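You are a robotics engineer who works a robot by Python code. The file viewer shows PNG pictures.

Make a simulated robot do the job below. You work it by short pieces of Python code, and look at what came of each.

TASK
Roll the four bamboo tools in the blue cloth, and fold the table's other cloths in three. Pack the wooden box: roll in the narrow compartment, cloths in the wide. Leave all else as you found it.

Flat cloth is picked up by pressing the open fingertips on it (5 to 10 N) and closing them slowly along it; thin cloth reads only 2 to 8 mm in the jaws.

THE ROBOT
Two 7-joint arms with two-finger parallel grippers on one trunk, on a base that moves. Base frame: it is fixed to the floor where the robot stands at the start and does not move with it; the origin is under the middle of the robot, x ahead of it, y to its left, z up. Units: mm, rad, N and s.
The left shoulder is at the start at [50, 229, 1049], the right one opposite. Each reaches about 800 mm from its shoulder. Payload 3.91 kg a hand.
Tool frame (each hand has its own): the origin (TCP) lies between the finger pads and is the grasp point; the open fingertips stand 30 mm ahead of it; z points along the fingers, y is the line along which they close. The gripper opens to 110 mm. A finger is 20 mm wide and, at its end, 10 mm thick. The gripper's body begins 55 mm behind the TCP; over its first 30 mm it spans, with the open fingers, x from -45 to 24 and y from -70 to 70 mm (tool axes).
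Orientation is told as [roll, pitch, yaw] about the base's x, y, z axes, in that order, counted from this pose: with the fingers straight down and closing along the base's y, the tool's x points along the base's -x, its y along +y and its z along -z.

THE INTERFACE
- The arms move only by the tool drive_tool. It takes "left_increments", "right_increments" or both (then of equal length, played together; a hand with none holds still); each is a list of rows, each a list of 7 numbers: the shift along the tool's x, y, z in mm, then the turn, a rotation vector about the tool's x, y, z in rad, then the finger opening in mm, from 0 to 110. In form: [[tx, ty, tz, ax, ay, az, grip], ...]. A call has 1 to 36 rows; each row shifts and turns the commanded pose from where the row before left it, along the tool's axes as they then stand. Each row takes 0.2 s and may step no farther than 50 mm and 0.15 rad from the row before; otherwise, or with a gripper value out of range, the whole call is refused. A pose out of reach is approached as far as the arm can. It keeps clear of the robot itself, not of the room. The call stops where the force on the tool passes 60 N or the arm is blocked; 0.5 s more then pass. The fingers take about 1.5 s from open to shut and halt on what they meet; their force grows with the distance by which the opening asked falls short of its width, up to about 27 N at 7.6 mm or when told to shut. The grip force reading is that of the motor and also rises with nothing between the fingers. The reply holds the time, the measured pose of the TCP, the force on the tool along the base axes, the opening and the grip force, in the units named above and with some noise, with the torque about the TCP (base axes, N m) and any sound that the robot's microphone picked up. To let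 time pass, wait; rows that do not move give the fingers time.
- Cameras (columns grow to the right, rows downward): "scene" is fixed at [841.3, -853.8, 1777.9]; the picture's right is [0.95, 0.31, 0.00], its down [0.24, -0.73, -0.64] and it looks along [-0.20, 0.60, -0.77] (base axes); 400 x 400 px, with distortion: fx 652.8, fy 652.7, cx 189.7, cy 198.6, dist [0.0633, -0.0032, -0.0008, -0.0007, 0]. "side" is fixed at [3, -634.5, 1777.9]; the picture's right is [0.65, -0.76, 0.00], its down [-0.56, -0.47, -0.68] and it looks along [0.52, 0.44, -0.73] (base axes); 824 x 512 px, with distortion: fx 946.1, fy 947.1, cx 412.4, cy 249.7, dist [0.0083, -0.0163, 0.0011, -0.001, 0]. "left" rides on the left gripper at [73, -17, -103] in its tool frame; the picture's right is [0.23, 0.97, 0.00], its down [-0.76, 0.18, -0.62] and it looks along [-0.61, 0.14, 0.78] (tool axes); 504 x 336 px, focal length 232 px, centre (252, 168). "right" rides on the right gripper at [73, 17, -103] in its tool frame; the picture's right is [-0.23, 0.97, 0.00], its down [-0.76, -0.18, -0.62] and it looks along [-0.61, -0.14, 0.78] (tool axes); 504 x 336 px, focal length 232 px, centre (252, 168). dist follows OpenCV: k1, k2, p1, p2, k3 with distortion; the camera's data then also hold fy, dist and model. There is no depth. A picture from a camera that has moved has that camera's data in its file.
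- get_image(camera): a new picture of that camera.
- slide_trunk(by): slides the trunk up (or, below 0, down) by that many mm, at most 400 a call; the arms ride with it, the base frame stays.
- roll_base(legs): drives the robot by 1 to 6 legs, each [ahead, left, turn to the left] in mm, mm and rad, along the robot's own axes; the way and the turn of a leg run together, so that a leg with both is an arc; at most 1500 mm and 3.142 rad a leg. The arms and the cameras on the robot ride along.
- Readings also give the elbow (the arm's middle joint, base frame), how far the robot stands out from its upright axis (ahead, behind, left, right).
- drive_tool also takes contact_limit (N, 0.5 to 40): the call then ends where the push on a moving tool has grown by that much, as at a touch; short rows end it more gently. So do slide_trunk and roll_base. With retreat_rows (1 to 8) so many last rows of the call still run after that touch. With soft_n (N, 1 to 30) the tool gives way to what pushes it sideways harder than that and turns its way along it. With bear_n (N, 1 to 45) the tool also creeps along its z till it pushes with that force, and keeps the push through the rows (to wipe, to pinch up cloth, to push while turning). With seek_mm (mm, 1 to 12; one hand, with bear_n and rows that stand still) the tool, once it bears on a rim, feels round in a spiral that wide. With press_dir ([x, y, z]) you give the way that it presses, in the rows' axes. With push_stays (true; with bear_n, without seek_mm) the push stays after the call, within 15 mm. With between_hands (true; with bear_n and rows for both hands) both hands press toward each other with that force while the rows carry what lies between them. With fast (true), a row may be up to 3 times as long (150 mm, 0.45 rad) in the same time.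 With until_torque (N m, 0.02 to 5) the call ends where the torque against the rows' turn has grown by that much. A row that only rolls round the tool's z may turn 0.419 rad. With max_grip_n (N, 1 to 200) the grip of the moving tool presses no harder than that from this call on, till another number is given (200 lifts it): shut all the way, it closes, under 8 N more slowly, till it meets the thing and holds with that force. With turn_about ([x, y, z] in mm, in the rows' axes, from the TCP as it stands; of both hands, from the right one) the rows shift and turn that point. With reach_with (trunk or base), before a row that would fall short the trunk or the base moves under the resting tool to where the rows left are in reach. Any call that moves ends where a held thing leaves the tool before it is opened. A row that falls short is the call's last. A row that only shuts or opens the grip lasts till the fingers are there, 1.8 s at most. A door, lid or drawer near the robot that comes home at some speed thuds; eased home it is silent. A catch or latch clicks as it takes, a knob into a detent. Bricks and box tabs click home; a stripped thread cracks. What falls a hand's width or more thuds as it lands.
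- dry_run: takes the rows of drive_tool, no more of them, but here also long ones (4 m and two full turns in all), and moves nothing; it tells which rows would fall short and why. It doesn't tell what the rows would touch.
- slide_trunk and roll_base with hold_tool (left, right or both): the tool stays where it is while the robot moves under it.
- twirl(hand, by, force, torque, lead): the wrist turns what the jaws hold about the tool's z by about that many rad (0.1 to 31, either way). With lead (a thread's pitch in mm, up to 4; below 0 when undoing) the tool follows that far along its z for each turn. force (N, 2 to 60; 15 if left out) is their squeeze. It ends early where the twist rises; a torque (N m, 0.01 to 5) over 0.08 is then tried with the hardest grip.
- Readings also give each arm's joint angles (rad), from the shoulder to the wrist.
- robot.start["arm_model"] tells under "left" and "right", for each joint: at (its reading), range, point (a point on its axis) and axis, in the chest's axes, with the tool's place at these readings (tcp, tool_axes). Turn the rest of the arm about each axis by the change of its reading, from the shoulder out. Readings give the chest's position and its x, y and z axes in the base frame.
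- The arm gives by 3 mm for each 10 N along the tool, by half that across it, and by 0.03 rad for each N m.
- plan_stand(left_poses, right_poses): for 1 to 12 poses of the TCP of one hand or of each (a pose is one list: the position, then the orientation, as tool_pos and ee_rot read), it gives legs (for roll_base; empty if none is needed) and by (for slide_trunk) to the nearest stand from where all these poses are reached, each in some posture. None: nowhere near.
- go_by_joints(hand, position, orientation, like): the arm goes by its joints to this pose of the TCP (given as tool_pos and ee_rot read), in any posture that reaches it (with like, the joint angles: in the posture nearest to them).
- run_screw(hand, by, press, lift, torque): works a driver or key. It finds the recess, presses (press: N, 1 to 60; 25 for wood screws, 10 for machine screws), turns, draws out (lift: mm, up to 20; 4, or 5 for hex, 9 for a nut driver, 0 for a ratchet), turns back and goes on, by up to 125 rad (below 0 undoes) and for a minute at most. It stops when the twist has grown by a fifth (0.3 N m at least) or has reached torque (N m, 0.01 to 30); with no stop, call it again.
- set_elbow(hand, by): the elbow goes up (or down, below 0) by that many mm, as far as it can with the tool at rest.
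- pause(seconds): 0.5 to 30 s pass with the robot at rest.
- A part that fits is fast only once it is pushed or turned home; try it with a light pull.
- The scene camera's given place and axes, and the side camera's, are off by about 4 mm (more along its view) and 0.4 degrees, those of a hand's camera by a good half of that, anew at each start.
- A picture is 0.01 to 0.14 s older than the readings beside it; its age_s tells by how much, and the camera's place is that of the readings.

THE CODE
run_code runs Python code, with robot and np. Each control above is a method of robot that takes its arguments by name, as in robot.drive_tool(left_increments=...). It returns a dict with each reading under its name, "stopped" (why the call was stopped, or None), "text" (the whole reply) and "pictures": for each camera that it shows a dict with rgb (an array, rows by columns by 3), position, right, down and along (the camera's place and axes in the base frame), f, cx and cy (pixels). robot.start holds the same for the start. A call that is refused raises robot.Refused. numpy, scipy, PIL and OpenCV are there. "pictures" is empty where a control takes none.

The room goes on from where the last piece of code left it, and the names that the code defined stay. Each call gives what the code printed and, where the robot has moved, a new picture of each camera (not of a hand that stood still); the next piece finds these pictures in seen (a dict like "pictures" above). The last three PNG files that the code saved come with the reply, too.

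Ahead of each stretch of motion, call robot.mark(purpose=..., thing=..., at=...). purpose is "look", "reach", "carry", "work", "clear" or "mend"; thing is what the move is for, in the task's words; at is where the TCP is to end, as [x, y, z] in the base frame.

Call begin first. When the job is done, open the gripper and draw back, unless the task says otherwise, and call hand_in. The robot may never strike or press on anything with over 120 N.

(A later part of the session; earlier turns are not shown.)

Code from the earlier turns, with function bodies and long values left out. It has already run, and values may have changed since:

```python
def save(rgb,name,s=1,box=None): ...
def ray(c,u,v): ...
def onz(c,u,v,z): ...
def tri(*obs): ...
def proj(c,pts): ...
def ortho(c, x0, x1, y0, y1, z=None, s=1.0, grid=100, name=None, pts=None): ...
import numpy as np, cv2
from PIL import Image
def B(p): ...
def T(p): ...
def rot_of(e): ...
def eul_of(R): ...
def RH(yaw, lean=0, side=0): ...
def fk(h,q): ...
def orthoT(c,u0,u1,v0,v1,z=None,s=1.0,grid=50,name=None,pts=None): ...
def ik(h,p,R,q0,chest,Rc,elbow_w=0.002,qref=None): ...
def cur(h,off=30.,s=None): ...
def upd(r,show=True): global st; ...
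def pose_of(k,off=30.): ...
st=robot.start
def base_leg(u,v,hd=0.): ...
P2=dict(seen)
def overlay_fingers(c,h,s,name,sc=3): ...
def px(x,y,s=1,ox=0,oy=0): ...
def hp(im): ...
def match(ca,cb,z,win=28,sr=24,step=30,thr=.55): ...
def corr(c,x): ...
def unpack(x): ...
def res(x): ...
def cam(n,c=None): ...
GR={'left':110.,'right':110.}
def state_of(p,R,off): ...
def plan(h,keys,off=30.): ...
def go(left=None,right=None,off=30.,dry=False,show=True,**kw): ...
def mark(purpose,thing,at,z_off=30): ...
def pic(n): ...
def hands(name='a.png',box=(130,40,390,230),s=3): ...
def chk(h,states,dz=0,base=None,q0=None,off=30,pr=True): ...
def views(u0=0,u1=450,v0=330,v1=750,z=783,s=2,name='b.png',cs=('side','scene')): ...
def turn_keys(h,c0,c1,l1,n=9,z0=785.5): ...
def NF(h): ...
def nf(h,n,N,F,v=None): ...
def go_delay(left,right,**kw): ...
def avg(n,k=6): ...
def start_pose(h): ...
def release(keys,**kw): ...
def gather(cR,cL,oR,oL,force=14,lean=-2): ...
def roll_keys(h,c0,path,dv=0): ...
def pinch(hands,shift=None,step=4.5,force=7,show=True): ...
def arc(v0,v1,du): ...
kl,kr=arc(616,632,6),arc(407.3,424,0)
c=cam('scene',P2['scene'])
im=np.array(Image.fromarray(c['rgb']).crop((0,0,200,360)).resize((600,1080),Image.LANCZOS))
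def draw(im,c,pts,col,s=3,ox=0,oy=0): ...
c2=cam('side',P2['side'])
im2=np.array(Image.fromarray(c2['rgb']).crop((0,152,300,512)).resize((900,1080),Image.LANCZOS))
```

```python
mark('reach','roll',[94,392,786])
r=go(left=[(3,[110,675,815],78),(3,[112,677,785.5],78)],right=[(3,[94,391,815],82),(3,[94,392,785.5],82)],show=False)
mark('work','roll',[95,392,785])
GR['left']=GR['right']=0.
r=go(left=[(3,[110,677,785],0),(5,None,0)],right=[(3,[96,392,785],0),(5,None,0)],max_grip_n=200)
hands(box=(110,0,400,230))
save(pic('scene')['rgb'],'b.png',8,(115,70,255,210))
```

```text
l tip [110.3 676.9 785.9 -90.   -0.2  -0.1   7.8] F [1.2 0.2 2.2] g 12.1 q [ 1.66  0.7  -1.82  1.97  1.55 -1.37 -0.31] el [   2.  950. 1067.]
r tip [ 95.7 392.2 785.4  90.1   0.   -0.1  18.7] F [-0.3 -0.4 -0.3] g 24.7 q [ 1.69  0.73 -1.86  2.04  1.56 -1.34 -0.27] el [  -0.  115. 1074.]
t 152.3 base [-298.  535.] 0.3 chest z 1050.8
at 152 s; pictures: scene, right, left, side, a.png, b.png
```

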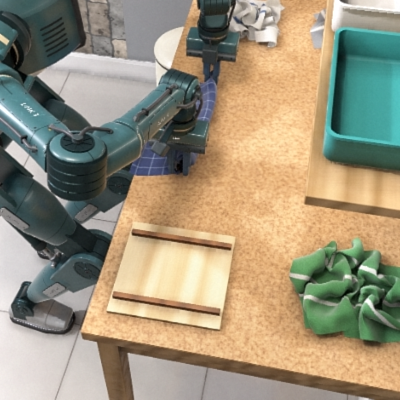

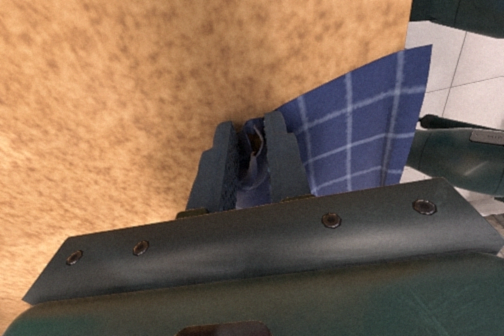

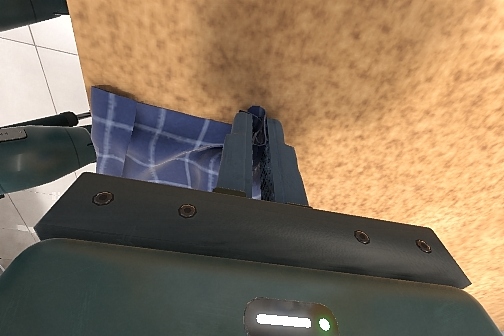

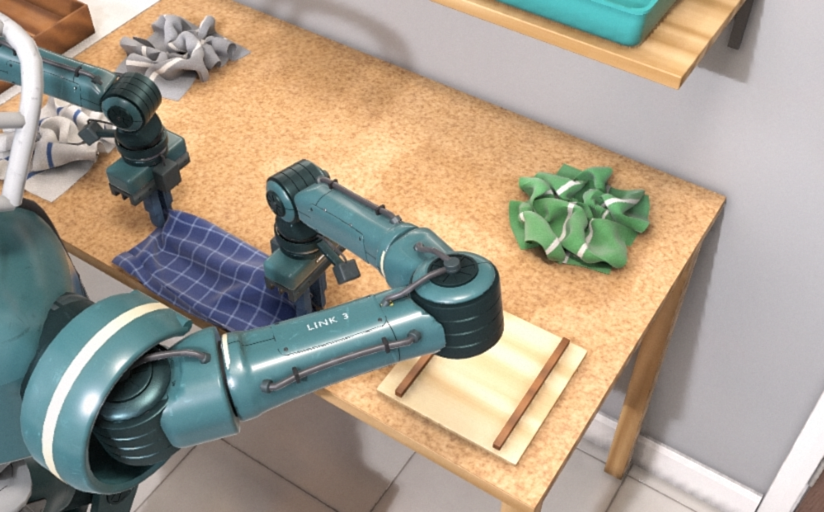

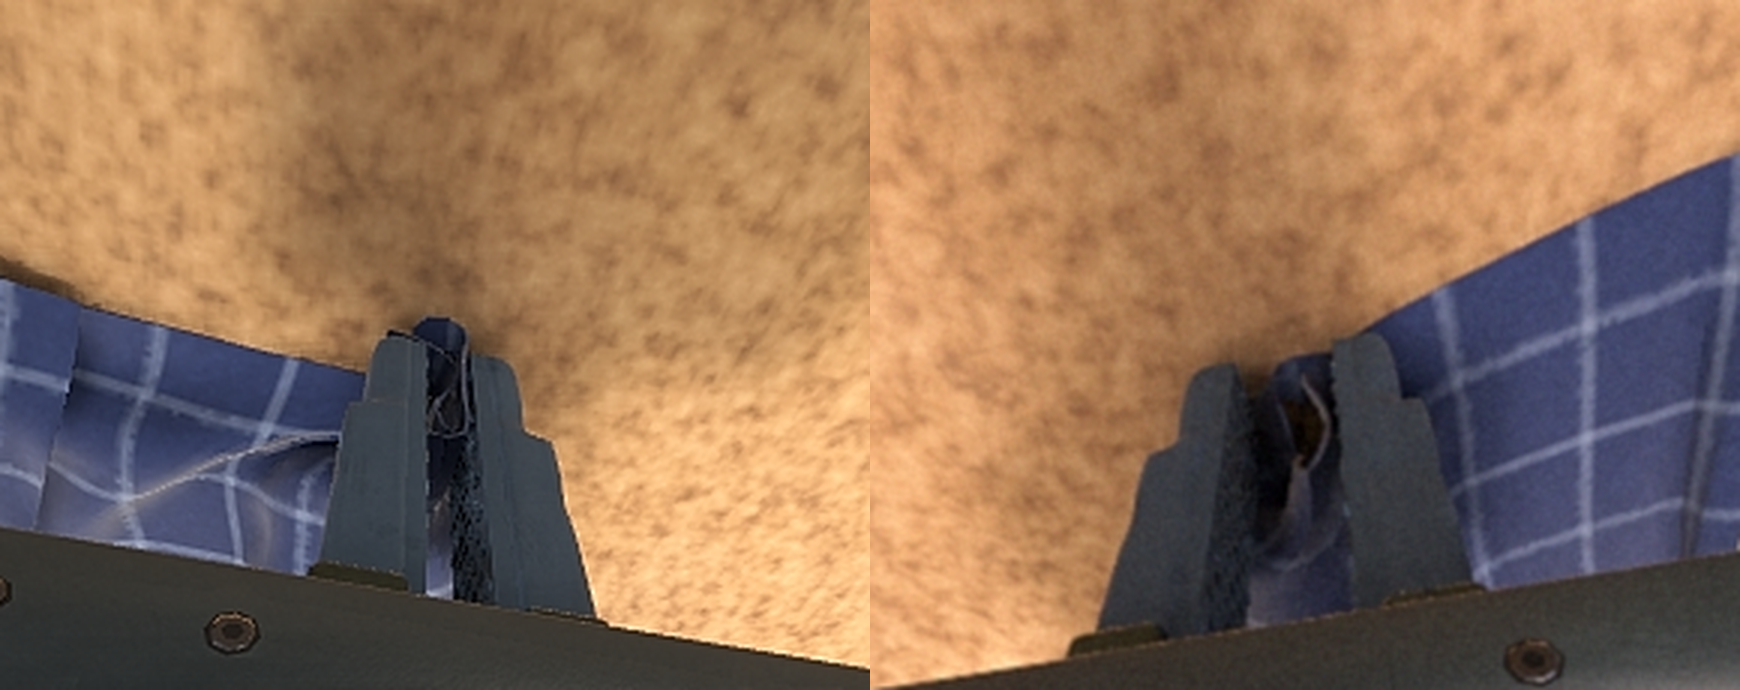

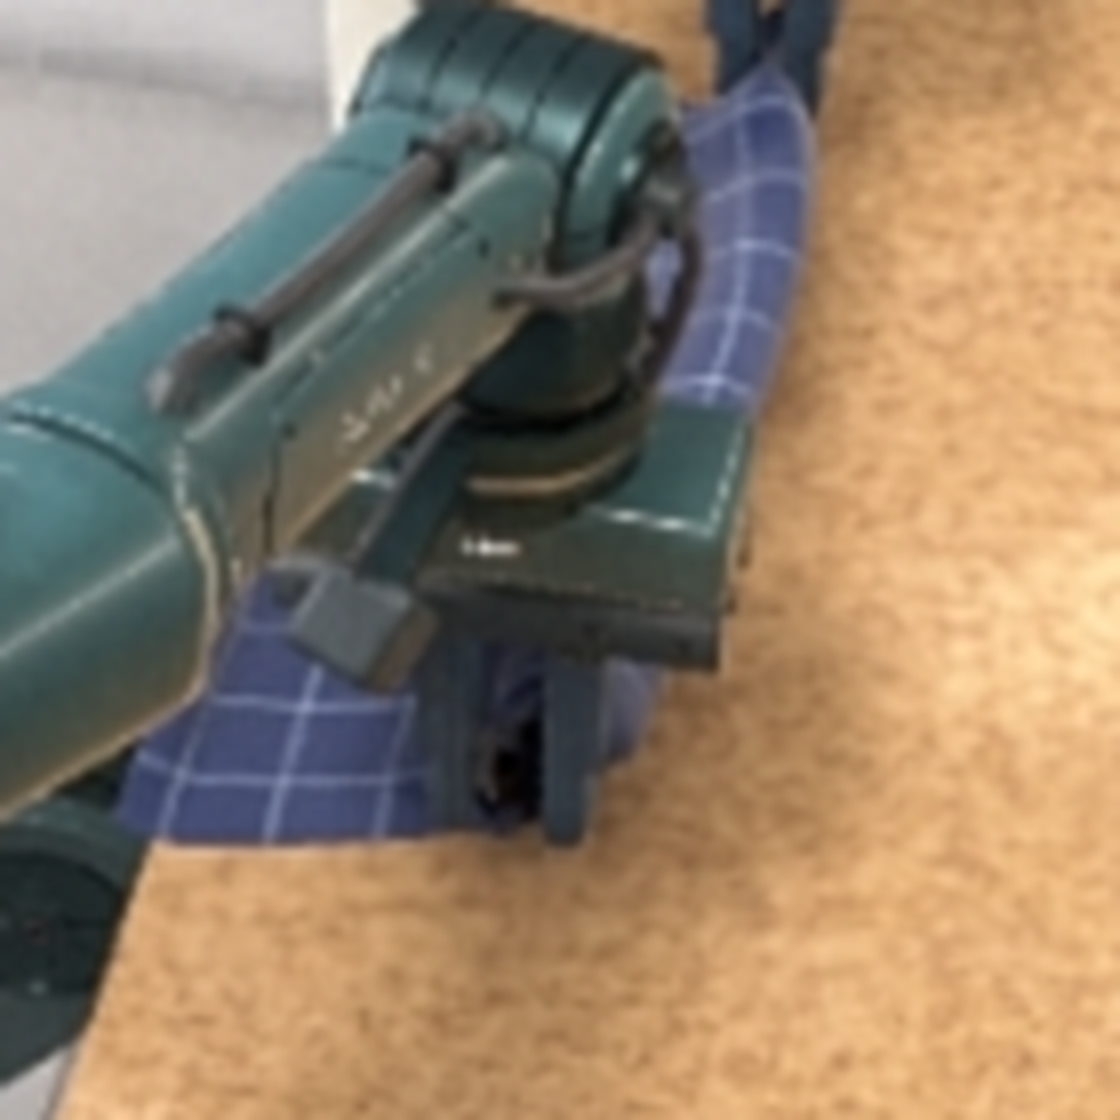

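```python
mark('carry','roll',[470,392,790])
r=go(left=[(7,[112,676.5,835])],right=[(7,[100,392.5,835])])
hands(box=(110,0,400,230))
save(pic('scene')['rgb'],'b.png',8,(115,50,255,190))
```

```text
l tip [112.5 676.9 834.1 -90.   -0.1  -0.2   7.6] F [ 0.4  0.1 -0.2] g 11.4 q [ 1.75  0.71 -1.77  1.98  1.66 -1.45 -0.33] el [  -2.  952. 1090.]
r tip [100.2 392.5 835.4  90.1   0.   -0.   18.7] F [-0.1 -0.2 -1. ] g 25.6 q [ 1.79  0.73 -1.81  2.03  1.68 -1.42 -0.3 ] el [  -5.  114. 1099.]
t 154.2 base [-298.  535.] 0.3 chest z 1050.0
at 154 s; pictures: scene, right, left, side, a.png, b.png
```

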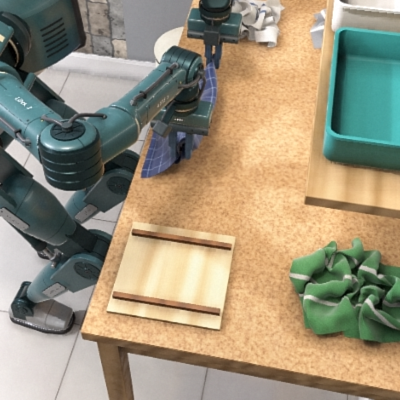

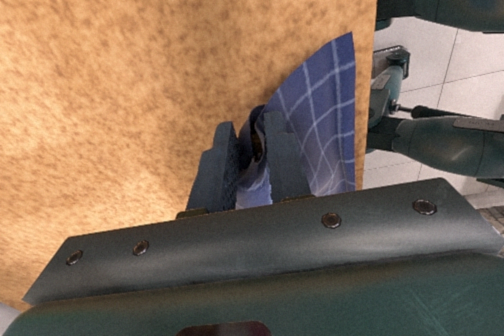

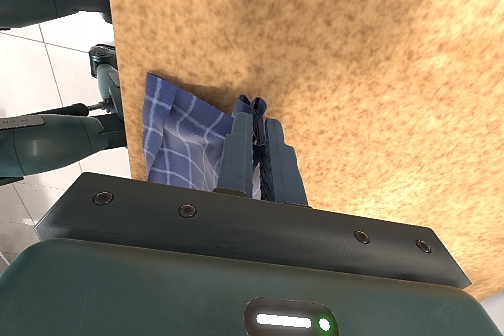

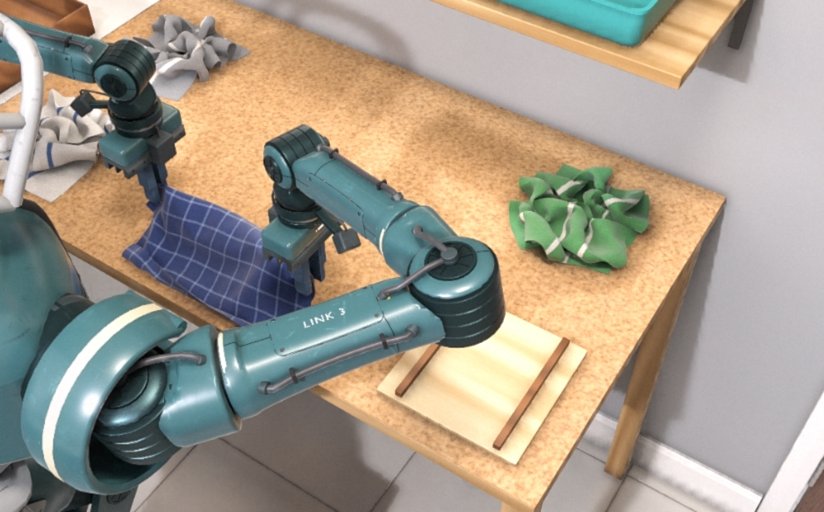

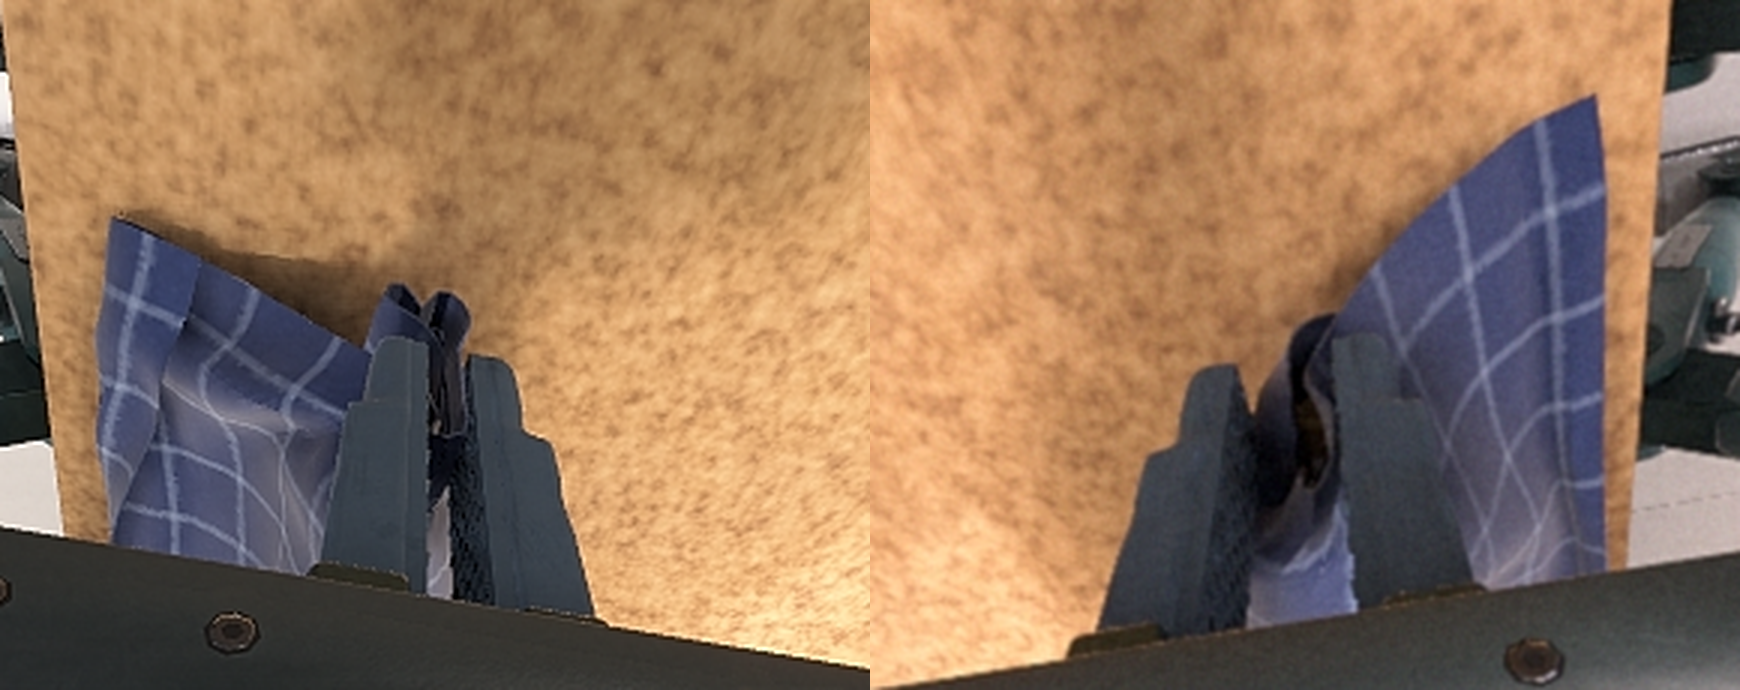

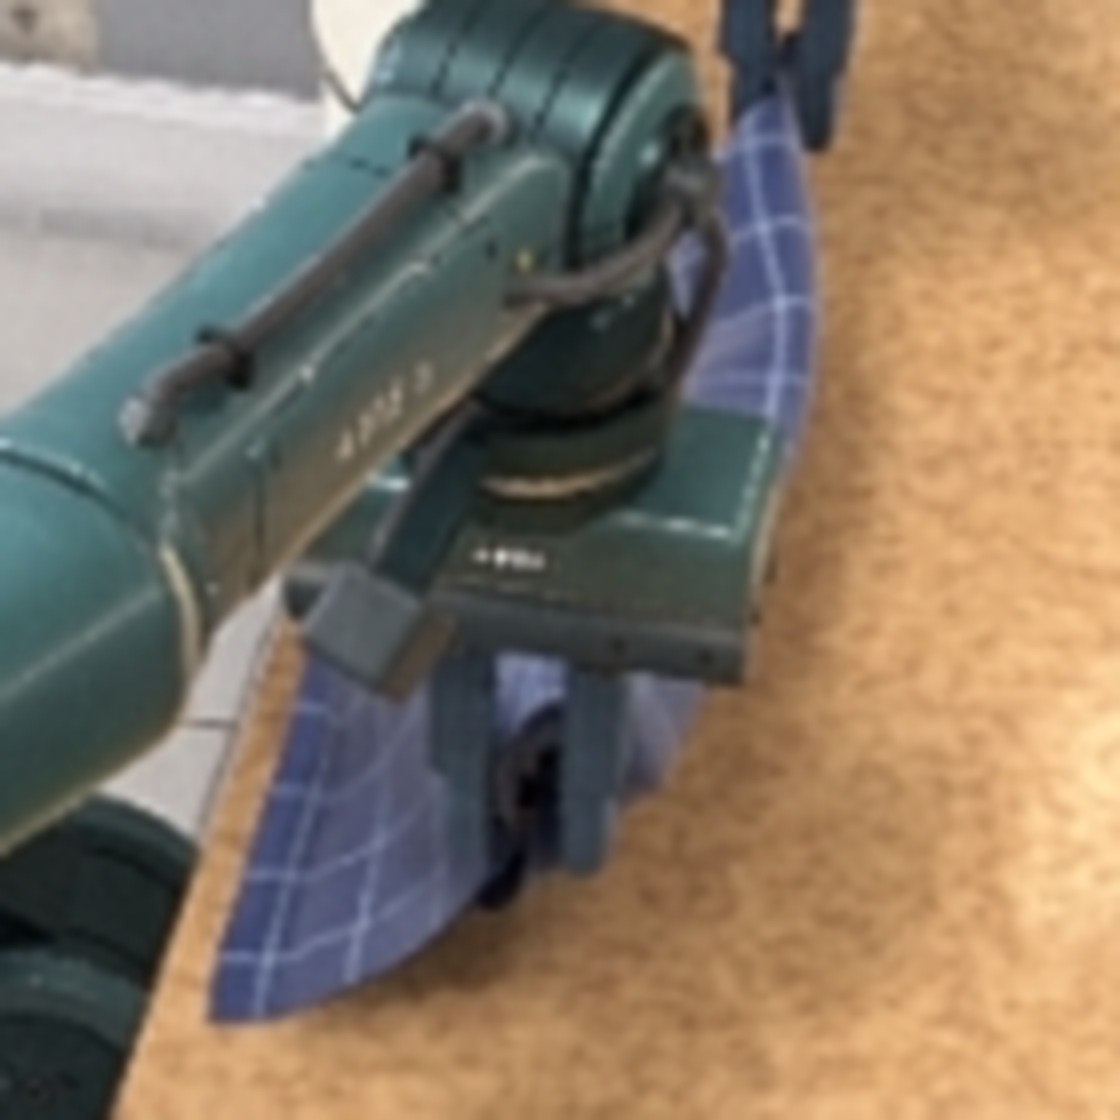

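```python
PA=[(5,150,915,-4),(5,250,958,-15),(3,288,955,-20)]
mark('work','roll',[120,392,790])
r=go(left=[(n,[u+(6 if i==0 else 0),676.5,z,None,l]) for i,(n,u,z,l) in enumerate(PA)],right=[(n,[u-(3 if i==0 else 0),392.5,z,None,l]) for i,(n,u,z,l) in enumerate(PA)])
save(pic('scene')['rgb'],'b.png',5,(150,0,350,190))
save(pic('side')['rgb'],'a.png',4,(130,60,450,320))
```

```text
l tip [287.5 676.8 954.3 -90.  -19.7  -0.4   7.3] F [ 0.4 -0.1 -0.7] g 10.6 q [ 1.88  0.52 -1.68  1.46  1.55 -1.44 -0.64] el [  18.  903. 1134.]
r tip [288.3 393.4 955.   90.1 -20.1  -0.2  18.9] F [-0.5 -0.1 -0.8] g 25.2 q [ 1.91  0.54 -1.72  1.48  1.58 -1.42 -0.63] el [  18.  165. 1139.]
t 157.2 base [-298.  535.] 0.3 chest z 1050.5
at 158 s; pictures: scene, right, left, side, b.png, a.png
```

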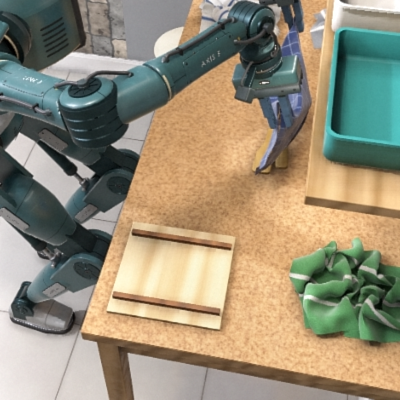

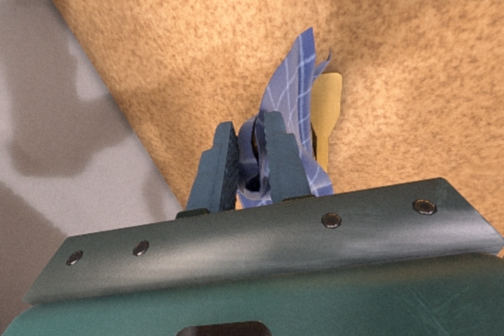

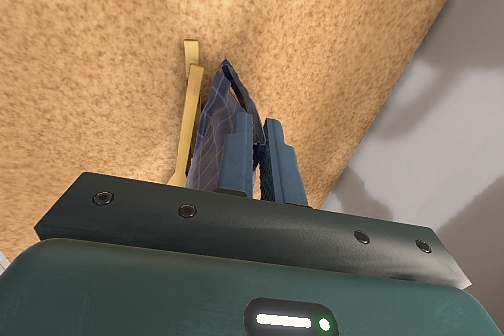

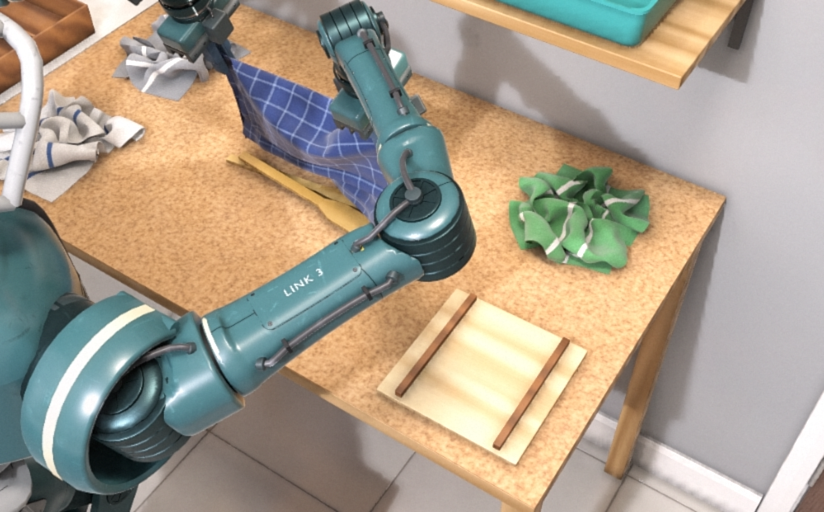

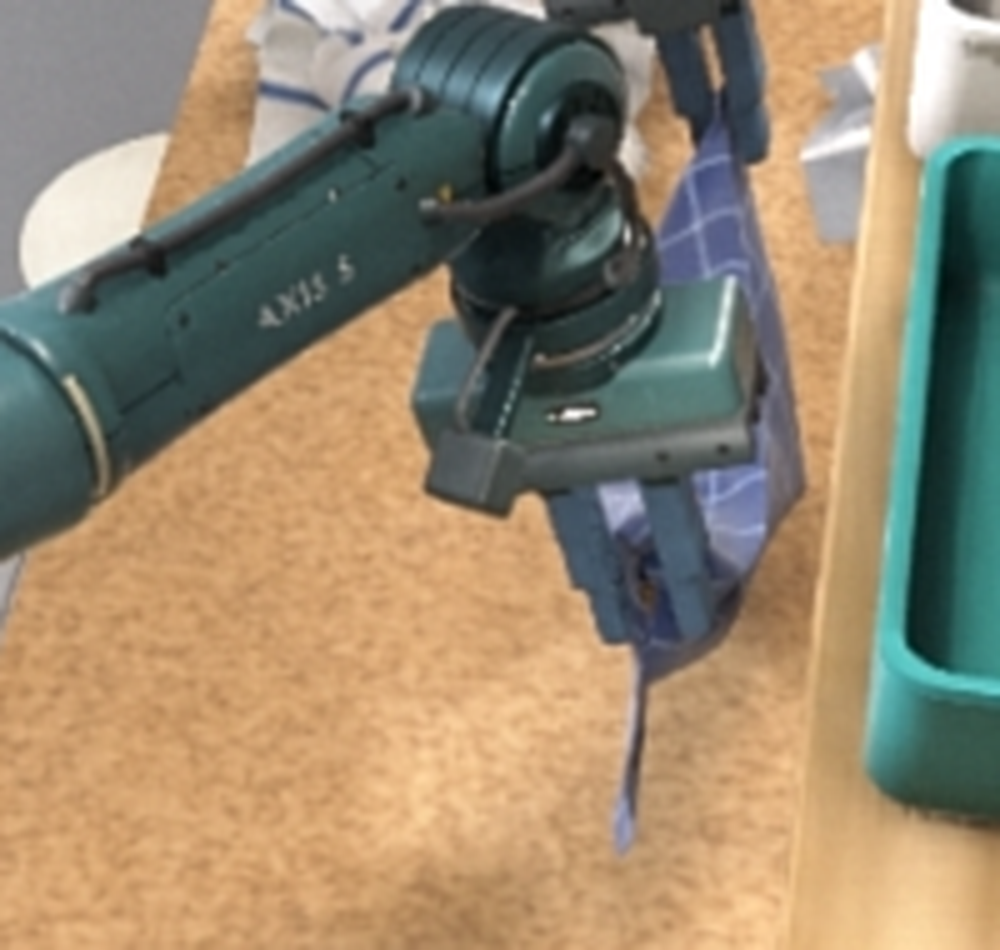

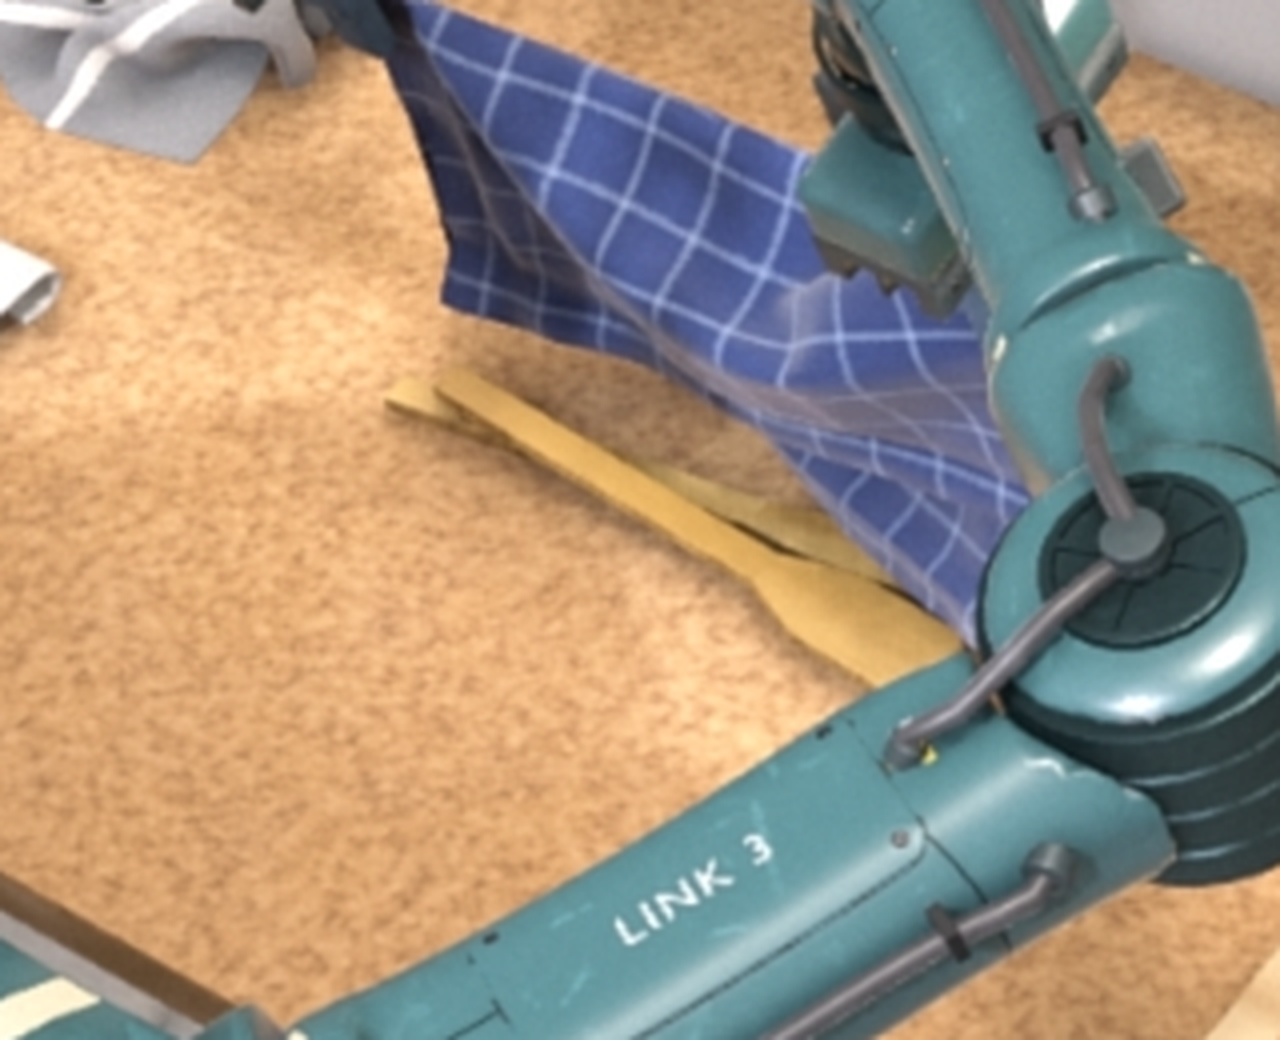

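```python
print(st['text'][-300:])
ims=[orthoT(pic(n),130,400,330,730,z=788,s=2.2) for n in ('side','scene','left','right')]
Image.fromarray(np.vstack([np.hstack(ims[:2]),np.hstack(ims[2:])])).save('a.png')
hands('b.png',box=(150,10,370,220),s=4)
```

```text
allow a turn about the tool's z of: [3.491, -2.269]
trunk travel left (down, up): [-271.0, 232.0]
robot x, y, heading: [132.5, 91.5, 0.135]
stands out: [610.0, 300.0, 430.0, 440.0]
chest position: [135.4, 91.1, 1050.5]
chest axes: [[0.991, 0.1338, -0.0001], [-0.1338, 0.991, 0.0], [0.0001, 0.0, 1.0]]
at 160 s; pictures: a.png, b.png
```

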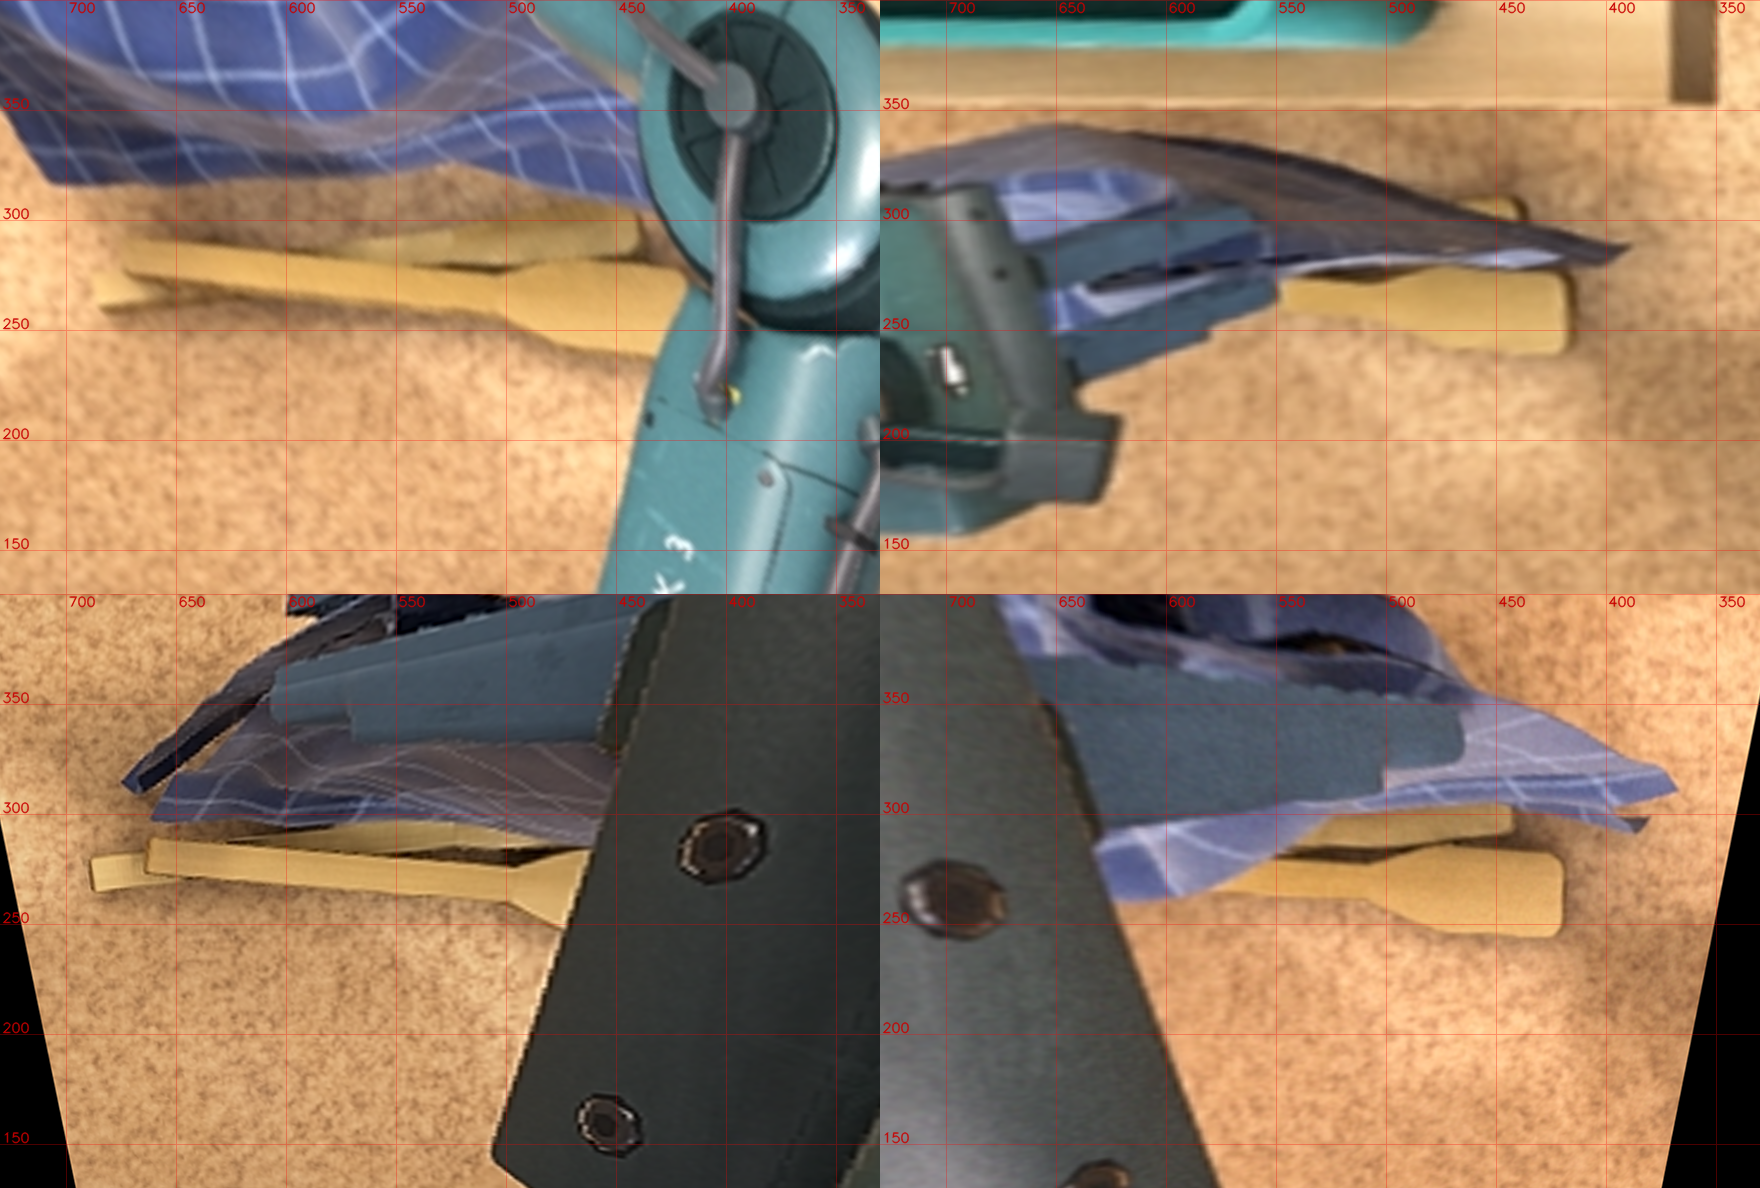

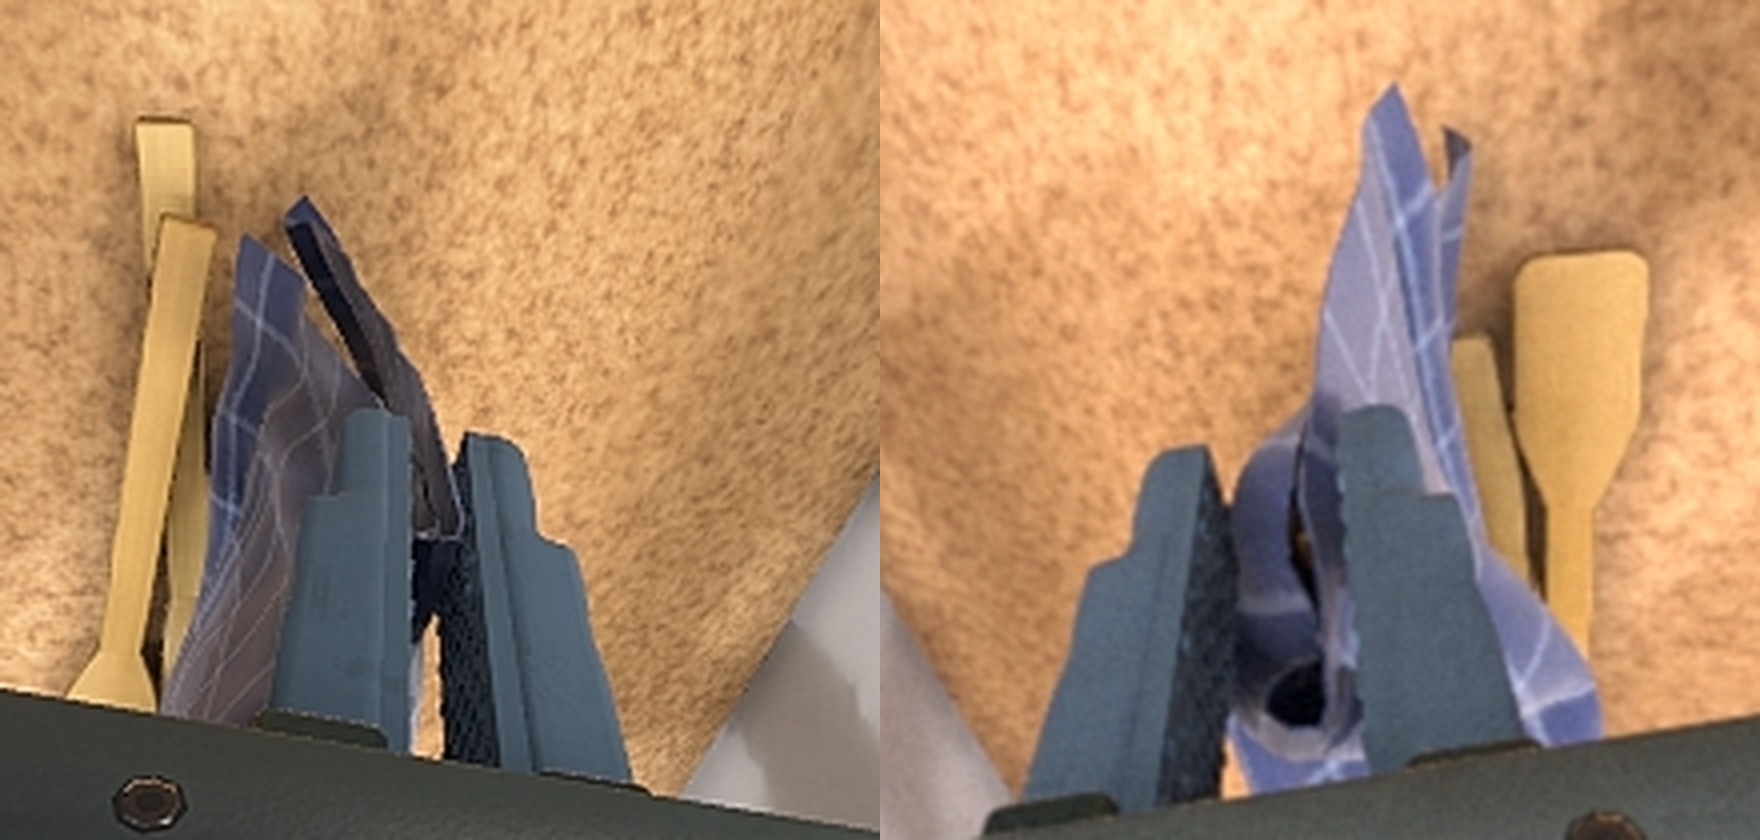

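```python
PA=[(4,205,940,-14),(2,192,918,-13),(3,250,882,-16),(3,308,838,-19),(3,330,796,-20)]
mark('mend','blue cloth',[330,392,796])
r=go(left=[(n,[u,676.5,z,None,l,0]) for n,u,z,l in PA],right=[(n,[u,393.4,z,None,l,0]) for n,u,z,l in PA])
ims=[orthoT(pic(n),130,400,330,730,z=783,s=2.2) for n in ('side','scene','left','right')]
Image.fromarray(np.vstack([np.hstack(ims[:2]),np.hstack(ims[2:])])).save('a.png')
```

```text
l tip [330.9 676.6 796.7 -89.9 -20.   -0.    7.3] F [ 0.2 -0.2 -0.1] g 10.5 q [ 1.61  0.44 -1.79  1.29  1.38 -1.16 -0.66] el [  42.  880. 1056.]
r tip [329.8 393.2 796.4  90.3 -19.8   0.2  18.7] F [-0.7  0.1  0. ] g 24.9 q [ 1.65  0.45 -1.85  1.31  1.42 -1.14 -0.65] el [  44.  190. 1065.]
t 163.2 base [-298.  535.] 0.3 chest z 1049.1
at 164 s; pictures: scene, right, left, side, a.png
```

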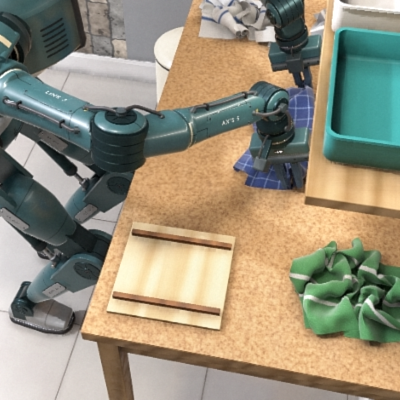

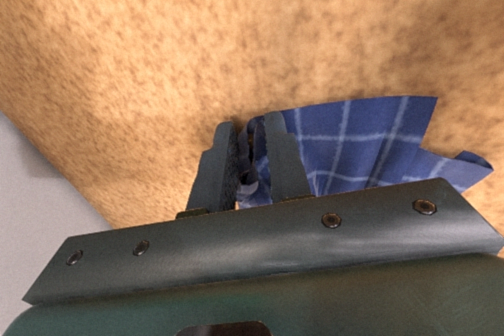

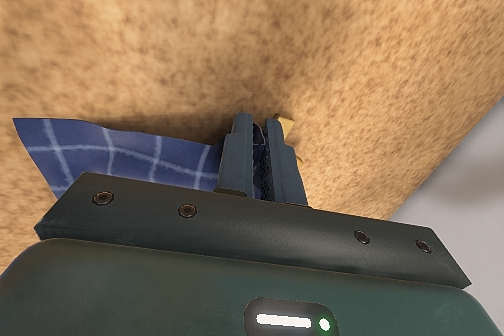

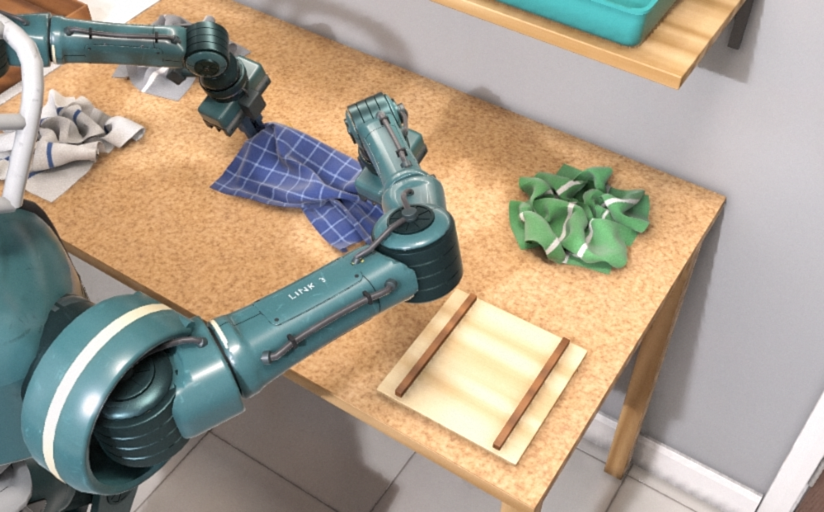

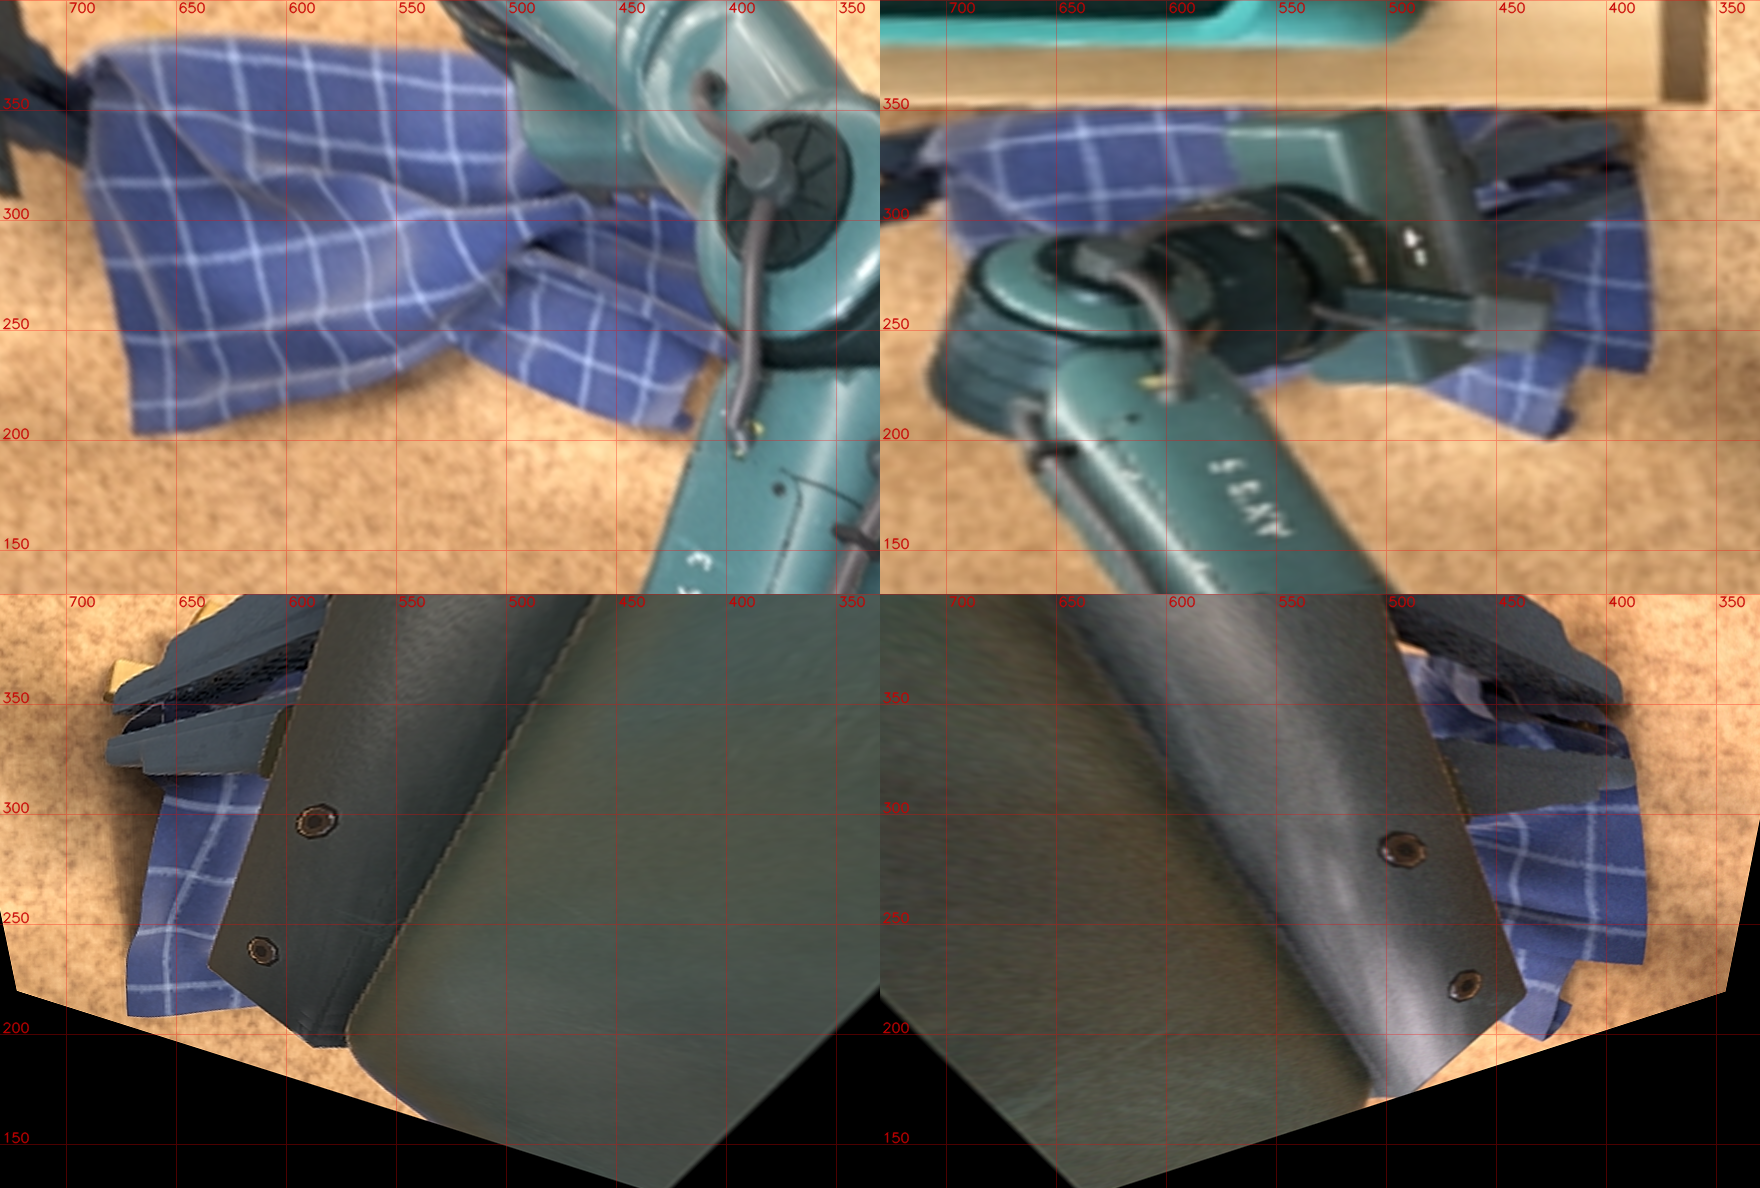

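```python
mark('mend','blue cloth',[256,399,800])
r=go(left=[(3,[330,678,797],30)],right=[(3,[329,391,797],40)],show=False)
r=go(left=[(3,[314,684,842,-90,-16],34),(5,[232,657,830,-90,0],34)],right=[(3,[314,385,842,90,-16],40),(5,[256,398,830,90,0],34)])
ims=[orthoT(pic(n),160,430,330,730,z=783,s=2.2) for n in ('side','scene','left','right')]
Image.fromarray(np.vstack([np.hstack(ims[:2]),np.hstack(ims[2:])])).save('a.png')
```

```text
l tip [232.4 657.4 829.9 -89.9  -0.1  -0.   34.2] F [ 0.4  0.5 -0.4] g 0.0 q [ 1.69  0.46 -1.75  1.41  1.69 -1.46 -0.64] el [  38.  885. 1080.]
r tip [255.4 398.4 830.1  89.7  -0.1   0.3  33.6] F [-0.2 -0.3 -0.5] g 0.0 q [ 1.7   0.45 -1.79  1.31  1.72 -1.45 -0.72] el [  42.  190. 1084.]
t 168.2 base [-298.  535.] 0.3 chest z 1050.3
at 168 s; pictures: scene, right, left, side, a.png
```

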